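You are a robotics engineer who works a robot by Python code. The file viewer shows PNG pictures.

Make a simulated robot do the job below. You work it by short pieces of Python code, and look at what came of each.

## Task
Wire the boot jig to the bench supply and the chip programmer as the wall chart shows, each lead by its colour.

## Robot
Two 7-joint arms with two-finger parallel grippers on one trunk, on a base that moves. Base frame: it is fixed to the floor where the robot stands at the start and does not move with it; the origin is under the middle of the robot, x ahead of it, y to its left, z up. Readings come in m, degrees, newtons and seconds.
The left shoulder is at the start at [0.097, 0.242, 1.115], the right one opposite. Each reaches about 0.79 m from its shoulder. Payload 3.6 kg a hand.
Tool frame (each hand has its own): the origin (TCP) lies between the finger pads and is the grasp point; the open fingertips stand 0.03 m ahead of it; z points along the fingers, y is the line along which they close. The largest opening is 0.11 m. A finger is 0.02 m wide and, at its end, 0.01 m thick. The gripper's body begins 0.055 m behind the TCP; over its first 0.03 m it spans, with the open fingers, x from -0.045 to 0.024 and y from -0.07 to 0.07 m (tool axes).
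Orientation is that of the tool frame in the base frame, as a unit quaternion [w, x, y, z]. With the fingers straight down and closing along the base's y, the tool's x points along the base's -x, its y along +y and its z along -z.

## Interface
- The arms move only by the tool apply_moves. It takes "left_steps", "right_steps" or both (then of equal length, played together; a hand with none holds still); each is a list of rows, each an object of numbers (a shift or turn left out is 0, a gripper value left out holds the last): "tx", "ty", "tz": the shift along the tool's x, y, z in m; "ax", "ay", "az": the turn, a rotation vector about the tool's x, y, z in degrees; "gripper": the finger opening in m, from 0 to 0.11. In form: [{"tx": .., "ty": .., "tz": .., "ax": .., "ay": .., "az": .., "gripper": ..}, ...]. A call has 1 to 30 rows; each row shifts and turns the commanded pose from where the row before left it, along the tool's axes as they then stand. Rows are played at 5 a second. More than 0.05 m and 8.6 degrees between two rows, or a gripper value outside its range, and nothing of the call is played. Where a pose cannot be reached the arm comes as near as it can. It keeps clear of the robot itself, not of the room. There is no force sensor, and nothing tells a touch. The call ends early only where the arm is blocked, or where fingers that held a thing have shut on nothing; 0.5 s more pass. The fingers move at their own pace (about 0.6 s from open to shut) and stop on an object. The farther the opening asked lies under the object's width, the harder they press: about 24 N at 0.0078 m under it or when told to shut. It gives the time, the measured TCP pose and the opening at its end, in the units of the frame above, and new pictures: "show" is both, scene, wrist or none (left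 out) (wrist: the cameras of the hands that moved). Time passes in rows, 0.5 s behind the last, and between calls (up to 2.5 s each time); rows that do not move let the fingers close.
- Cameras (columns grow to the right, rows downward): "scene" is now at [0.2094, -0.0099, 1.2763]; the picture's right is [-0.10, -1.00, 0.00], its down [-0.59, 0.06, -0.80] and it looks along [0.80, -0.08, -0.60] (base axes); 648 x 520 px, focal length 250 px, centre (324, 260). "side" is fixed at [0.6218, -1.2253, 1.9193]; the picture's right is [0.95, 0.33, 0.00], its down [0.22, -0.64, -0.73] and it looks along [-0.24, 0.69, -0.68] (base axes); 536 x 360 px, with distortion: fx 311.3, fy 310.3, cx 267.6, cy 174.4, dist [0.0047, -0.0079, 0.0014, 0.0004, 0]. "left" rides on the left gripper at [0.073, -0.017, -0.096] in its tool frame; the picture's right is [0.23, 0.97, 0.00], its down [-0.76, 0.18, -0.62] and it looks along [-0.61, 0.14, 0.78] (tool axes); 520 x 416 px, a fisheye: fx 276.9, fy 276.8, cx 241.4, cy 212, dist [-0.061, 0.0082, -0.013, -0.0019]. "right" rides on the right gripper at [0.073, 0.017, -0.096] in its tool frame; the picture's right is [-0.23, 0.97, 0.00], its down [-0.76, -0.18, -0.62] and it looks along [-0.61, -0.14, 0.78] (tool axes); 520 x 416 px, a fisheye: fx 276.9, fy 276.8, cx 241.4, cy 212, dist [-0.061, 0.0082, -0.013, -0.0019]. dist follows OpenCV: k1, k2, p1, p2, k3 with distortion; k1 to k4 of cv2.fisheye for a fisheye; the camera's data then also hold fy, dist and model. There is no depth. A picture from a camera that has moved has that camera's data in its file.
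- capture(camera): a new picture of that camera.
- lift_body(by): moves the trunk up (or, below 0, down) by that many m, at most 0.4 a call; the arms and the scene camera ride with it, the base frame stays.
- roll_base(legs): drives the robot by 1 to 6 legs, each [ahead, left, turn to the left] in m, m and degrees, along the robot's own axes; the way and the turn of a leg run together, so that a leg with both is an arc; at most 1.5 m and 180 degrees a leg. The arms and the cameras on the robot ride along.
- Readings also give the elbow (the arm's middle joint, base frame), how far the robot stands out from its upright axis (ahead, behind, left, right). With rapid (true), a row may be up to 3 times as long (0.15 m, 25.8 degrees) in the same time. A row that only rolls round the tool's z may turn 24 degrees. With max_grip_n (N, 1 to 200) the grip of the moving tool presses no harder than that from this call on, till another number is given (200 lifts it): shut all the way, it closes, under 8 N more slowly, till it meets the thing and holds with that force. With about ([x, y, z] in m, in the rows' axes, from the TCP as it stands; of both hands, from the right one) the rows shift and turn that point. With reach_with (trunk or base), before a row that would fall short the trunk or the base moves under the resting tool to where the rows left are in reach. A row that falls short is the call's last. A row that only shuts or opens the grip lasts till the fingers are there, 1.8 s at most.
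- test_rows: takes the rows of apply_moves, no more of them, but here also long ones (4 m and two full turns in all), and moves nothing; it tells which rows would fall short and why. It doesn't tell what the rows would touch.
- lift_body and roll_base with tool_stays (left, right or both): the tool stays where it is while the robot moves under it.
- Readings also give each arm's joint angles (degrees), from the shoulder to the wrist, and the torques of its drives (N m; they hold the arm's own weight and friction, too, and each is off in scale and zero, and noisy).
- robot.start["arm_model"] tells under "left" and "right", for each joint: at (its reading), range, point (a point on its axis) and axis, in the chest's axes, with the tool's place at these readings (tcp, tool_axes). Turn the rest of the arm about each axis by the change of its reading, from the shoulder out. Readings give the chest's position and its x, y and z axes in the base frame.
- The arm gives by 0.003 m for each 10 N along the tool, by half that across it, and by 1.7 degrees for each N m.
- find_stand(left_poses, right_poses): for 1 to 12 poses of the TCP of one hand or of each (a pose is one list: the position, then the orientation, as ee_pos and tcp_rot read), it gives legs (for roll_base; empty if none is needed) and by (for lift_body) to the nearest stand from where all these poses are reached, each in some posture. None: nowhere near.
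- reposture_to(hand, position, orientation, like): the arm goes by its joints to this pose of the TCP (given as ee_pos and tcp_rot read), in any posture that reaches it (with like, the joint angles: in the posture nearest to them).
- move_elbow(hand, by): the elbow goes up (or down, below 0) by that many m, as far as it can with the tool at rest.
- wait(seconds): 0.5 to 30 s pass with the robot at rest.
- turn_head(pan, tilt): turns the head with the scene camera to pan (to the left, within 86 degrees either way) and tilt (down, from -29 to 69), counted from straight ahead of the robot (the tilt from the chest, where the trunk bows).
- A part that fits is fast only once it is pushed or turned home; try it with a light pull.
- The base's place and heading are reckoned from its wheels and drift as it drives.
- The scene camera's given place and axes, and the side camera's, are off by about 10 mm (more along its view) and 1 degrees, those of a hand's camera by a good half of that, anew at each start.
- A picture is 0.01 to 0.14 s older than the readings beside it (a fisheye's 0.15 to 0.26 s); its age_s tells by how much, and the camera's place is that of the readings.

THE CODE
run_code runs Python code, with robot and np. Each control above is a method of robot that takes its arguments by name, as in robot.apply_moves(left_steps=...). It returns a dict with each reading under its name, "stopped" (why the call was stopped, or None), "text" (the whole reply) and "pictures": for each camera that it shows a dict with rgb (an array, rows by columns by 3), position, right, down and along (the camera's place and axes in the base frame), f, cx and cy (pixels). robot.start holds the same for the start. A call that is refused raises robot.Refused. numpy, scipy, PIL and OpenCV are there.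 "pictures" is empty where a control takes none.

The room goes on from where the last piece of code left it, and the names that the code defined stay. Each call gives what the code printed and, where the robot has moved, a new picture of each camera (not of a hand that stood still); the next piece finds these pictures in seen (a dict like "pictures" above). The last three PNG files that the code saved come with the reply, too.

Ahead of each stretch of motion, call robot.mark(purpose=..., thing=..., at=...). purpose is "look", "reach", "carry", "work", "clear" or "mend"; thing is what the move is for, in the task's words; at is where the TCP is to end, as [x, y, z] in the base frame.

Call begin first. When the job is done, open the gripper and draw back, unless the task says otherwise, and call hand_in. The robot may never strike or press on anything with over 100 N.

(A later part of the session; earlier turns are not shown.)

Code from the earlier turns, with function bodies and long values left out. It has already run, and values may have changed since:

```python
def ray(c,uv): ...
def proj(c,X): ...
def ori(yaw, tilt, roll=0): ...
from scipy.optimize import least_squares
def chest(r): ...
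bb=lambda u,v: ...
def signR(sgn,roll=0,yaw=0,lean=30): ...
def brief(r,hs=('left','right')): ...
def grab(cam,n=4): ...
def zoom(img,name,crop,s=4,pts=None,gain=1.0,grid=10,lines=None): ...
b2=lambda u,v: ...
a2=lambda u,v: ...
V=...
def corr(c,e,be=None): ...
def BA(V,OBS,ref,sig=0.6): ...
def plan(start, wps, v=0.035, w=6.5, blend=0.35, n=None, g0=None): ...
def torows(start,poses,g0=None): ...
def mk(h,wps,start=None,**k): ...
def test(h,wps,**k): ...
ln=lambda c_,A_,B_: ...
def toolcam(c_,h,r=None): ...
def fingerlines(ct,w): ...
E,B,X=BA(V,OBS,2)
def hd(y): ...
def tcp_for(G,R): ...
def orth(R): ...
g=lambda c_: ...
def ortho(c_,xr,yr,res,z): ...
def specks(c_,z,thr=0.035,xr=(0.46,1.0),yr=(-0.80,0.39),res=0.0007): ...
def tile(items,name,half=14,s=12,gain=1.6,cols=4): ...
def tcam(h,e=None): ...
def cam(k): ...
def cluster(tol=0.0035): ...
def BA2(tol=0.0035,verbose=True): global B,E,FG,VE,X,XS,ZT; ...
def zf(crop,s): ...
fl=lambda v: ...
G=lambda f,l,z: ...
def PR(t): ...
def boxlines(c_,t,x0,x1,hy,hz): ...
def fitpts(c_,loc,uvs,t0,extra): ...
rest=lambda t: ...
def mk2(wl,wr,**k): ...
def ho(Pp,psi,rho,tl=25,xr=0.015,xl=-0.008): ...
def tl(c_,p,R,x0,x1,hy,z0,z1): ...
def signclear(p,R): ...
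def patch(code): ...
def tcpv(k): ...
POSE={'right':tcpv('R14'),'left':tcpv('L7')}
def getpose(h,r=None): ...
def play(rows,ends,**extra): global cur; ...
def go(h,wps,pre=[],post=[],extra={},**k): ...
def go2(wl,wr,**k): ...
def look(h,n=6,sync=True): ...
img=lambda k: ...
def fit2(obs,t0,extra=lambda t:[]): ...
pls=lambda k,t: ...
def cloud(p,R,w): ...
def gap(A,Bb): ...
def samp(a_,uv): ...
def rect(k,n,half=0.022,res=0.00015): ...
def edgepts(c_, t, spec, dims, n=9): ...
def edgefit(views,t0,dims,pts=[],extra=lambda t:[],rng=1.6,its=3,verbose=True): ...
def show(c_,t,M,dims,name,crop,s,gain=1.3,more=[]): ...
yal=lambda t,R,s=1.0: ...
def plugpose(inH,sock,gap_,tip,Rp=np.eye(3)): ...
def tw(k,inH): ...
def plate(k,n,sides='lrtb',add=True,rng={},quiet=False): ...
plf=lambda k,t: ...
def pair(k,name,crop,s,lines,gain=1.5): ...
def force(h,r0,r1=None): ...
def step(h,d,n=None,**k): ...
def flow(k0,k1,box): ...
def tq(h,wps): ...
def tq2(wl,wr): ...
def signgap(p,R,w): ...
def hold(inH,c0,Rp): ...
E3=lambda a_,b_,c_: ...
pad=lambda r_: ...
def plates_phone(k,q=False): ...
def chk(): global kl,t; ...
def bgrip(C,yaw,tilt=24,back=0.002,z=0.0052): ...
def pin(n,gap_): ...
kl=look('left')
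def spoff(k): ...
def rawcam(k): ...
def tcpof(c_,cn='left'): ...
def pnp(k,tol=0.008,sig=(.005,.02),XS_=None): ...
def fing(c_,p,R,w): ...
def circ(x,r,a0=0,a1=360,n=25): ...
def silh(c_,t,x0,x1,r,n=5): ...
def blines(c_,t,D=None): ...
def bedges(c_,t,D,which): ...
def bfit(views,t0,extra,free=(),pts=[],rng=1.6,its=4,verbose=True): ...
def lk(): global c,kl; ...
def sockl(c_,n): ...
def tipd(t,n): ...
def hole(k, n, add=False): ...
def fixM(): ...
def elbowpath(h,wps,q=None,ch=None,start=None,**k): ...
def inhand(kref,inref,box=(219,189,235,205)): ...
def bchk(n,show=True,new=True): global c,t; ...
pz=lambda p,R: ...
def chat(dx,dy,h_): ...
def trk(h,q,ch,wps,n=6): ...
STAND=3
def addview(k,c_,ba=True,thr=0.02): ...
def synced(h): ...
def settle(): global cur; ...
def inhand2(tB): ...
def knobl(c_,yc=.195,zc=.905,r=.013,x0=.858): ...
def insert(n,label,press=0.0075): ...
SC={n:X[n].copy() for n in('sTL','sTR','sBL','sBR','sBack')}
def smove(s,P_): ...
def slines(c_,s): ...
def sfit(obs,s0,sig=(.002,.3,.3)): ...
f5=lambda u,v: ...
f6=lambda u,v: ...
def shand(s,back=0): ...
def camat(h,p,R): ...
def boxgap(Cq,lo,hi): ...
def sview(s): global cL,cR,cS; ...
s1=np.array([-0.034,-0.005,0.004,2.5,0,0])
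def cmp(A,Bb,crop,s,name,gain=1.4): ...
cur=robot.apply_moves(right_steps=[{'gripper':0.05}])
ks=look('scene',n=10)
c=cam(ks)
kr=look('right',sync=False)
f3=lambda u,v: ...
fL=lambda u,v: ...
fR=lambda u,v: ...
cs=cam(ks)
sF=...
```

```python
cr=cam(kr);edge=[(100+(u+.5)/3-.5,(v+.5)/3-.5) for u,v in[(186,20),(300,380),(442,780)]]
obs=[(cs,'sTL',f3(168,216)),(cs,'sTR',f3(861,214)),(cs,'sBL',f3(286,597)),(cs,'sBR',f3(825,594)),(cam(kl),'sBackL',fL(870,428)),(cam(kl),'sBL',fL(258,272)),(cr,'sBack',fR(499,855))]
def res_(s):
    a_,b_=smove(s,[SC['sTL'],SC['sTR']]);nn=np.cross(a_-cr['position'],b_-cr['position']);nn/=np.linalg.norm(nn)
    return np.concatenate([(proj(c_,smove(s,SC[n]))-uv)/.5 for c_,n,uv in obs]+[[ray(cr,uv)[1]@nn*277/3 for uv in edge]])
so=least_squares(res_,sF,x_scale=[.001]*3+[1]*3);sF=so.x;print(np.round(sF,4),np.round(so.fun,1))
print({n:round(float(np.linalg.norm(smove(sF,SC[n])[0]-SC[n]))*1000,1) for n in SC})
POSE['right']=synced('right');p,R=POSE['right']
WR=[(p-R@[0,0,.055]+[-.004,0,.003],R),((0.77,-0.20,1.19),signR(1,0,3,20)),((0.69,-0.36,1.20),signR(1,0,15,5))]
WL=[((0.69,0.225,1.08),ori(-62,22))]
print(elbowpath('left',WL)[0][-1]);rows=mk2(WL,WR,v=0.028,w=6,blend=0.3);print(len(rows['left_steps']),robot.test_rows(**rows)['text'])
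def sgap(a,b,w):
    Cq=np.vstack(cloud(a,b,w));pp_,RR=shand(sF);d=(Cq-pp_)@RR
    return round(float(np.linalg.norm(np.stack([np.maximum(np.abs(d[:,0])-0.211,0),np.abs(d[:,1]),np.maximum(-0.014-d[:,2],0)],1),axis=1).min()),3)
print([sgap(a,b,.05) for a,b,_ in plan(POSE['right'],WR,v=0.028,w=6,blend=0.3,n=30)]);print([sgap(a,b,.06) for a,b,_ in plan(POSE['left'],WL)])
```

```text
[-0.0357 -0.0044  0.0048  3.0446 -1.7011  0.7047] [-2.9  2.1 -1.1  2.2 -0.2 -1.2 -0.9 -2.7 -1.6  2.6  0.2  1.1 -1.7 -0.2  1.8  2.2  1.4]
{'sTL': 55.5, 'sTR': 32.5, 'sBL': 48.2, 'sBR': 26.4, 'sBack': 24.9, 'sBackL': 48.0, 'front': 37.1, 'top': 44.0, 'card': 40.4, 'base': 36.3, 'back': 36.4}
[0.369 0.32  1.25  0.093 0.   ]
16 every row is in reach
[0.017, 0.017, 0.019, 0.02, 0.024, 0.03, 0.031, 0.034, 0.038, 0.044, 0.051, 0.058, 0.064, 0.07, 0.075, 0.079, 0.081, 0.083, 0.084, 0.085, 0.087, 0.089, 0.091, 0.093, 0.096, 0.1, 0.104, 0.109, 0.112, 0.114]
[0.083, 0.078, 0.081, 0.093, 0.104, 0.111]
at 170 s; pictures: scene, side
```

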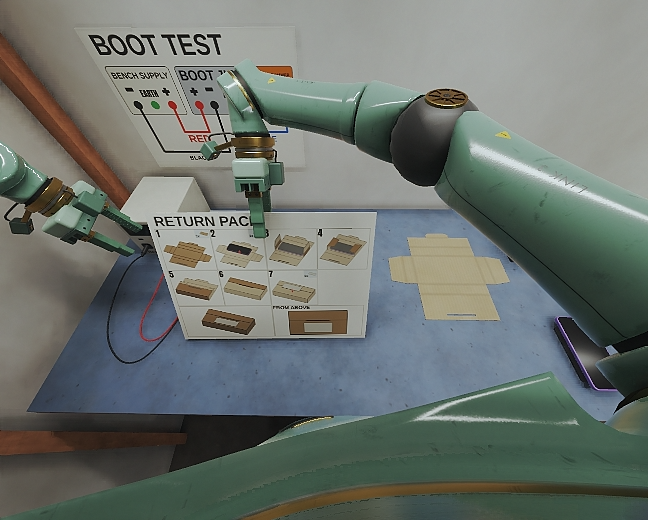

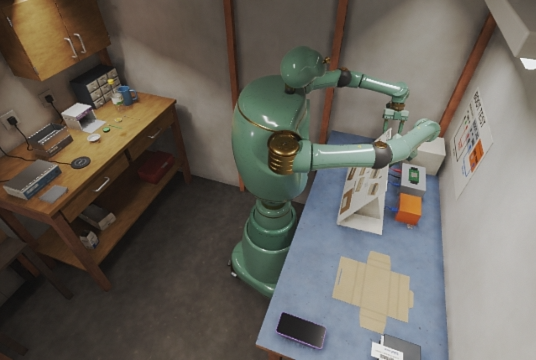

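```python
WL=[((0.725,0.225,1.075),ori(-76,24))];print(elbowpath('left',WL)[0][-1])
robot.mark(purpose='clear',thing='sign and leads',at=[0.69,-0.36,1.20])
go2(WL,WR,v=0.028,w=6,blend=0.3);cur=robot.wait(seconds=1.0)
cS,cL=[corr(grab(h,10),E[h],B[STAND]) for h in('scene','left')]
zoom(cS['rgb'],'a.png',(90,170,530,390),3,lines=slines(cS,sF))
uv=proj(cL,np.array([X[n] for n in('phone','supM')]));print(uv)
zoom(cL['rgb'],'b.png',(150,0,410,230),5,gain=1.3)
```

```text
[0.417 0.305 1.245 0.105 0.   ]
t 174.1 stopped None base [0.3039, -0.2363, 12.6] chest [0.3389, -0.2273, 1.258] out [0.567, 0.313, 0.565, 0.537]
  left [0.7258, 0.2251, 1.0754] [0.165, 0.602, 0.771, -0.127] w 0.0597 q [90.2, 61.5, -83.8, 81.2, 140.6, -99.8, -39.7] tq [13.35, 0.48, 6.57, 0.04, 0.44, 0.25, 0.06] elb [0.4167, 0.3031, 1.2448]
  right [0.6882, -0.3632, 1.1986] [-0.027, 0.608, 0.793, -0.03] w 0.0498 q [111.1, 52.3, -81.1, 123.5, -111.8, 129.7, -63.9] tq [14.05, -1.28, 3.99, -2.6, 0.33, 0.03, 0.0] elb [0.6627, -0.6384, 1.3187]
   left 16 rows; err mm [0.8 0.1 0.4] deg [ 0.01 -0.16  0.07]
   right 16 rows; err mm [-1.8 -3.2 -1.4] deg [ 0.45 -0.28  0.03]
[[223.3264 204.5356]
 [384.8662  46.19  ]]
at 175 s; pictures: scene, right, left, side, a.png, b.png
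```

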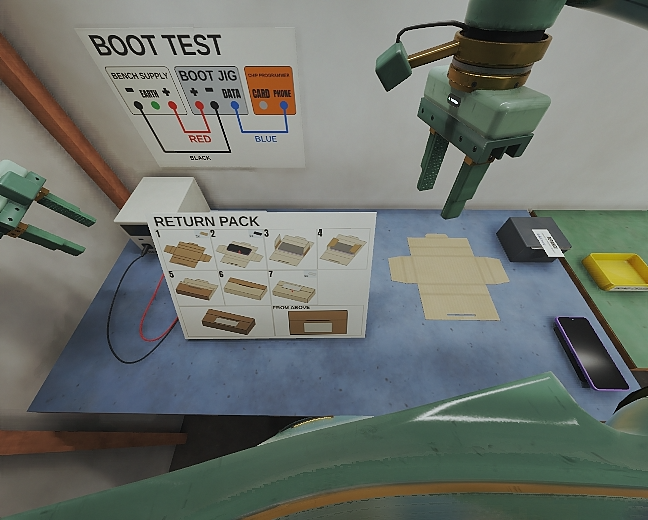

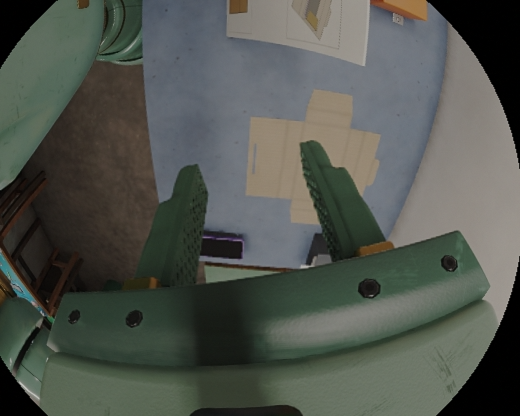

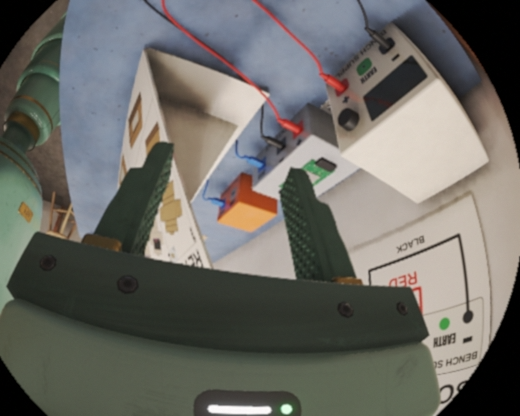

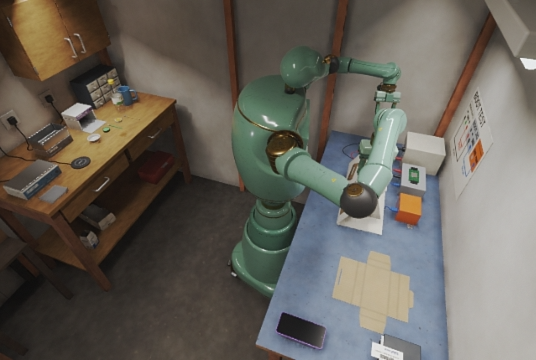

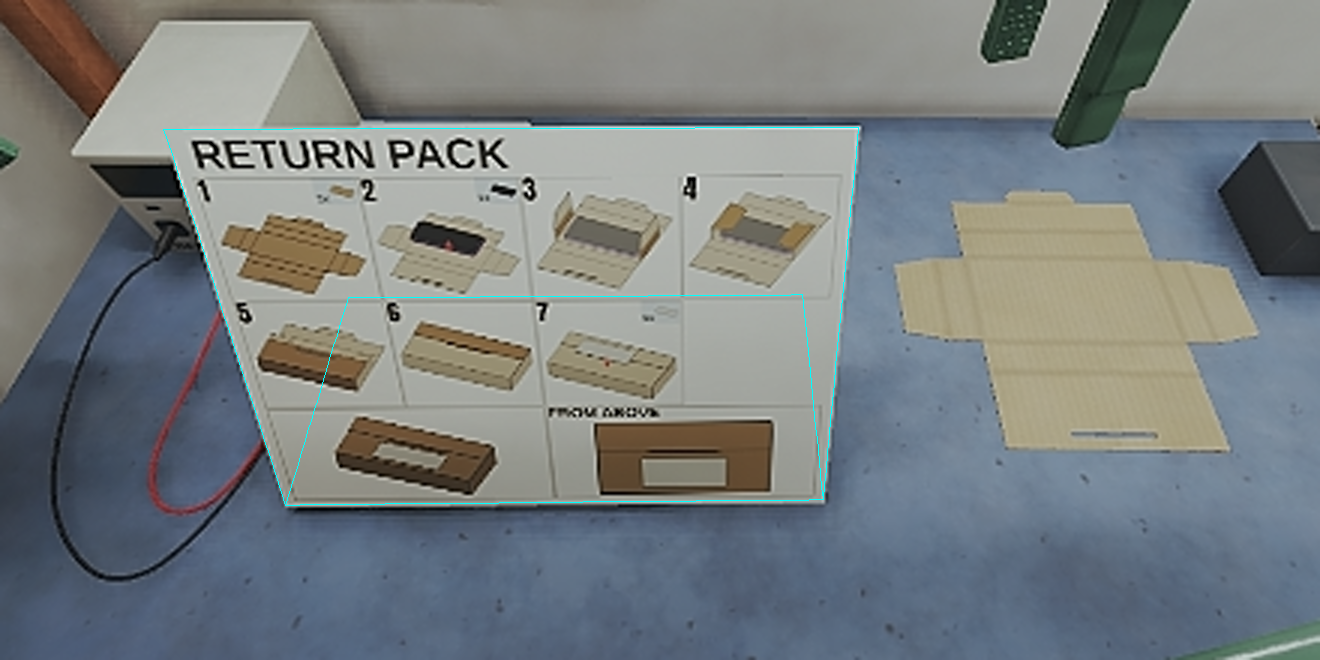

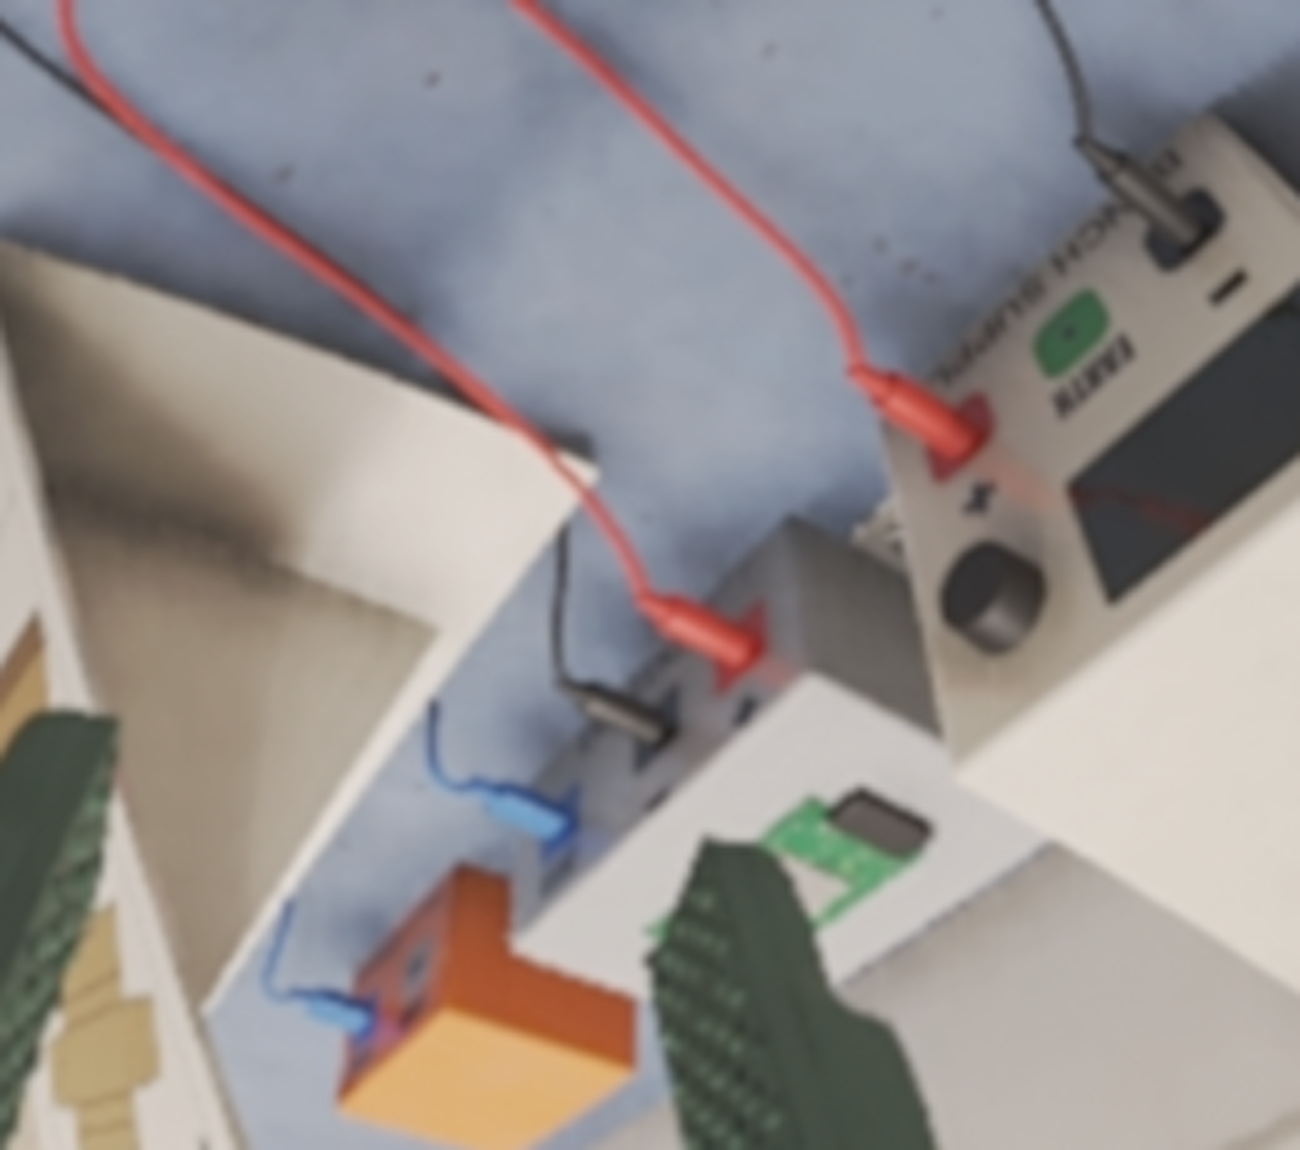

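Request:
hand_in()

```text
Handed in.
```

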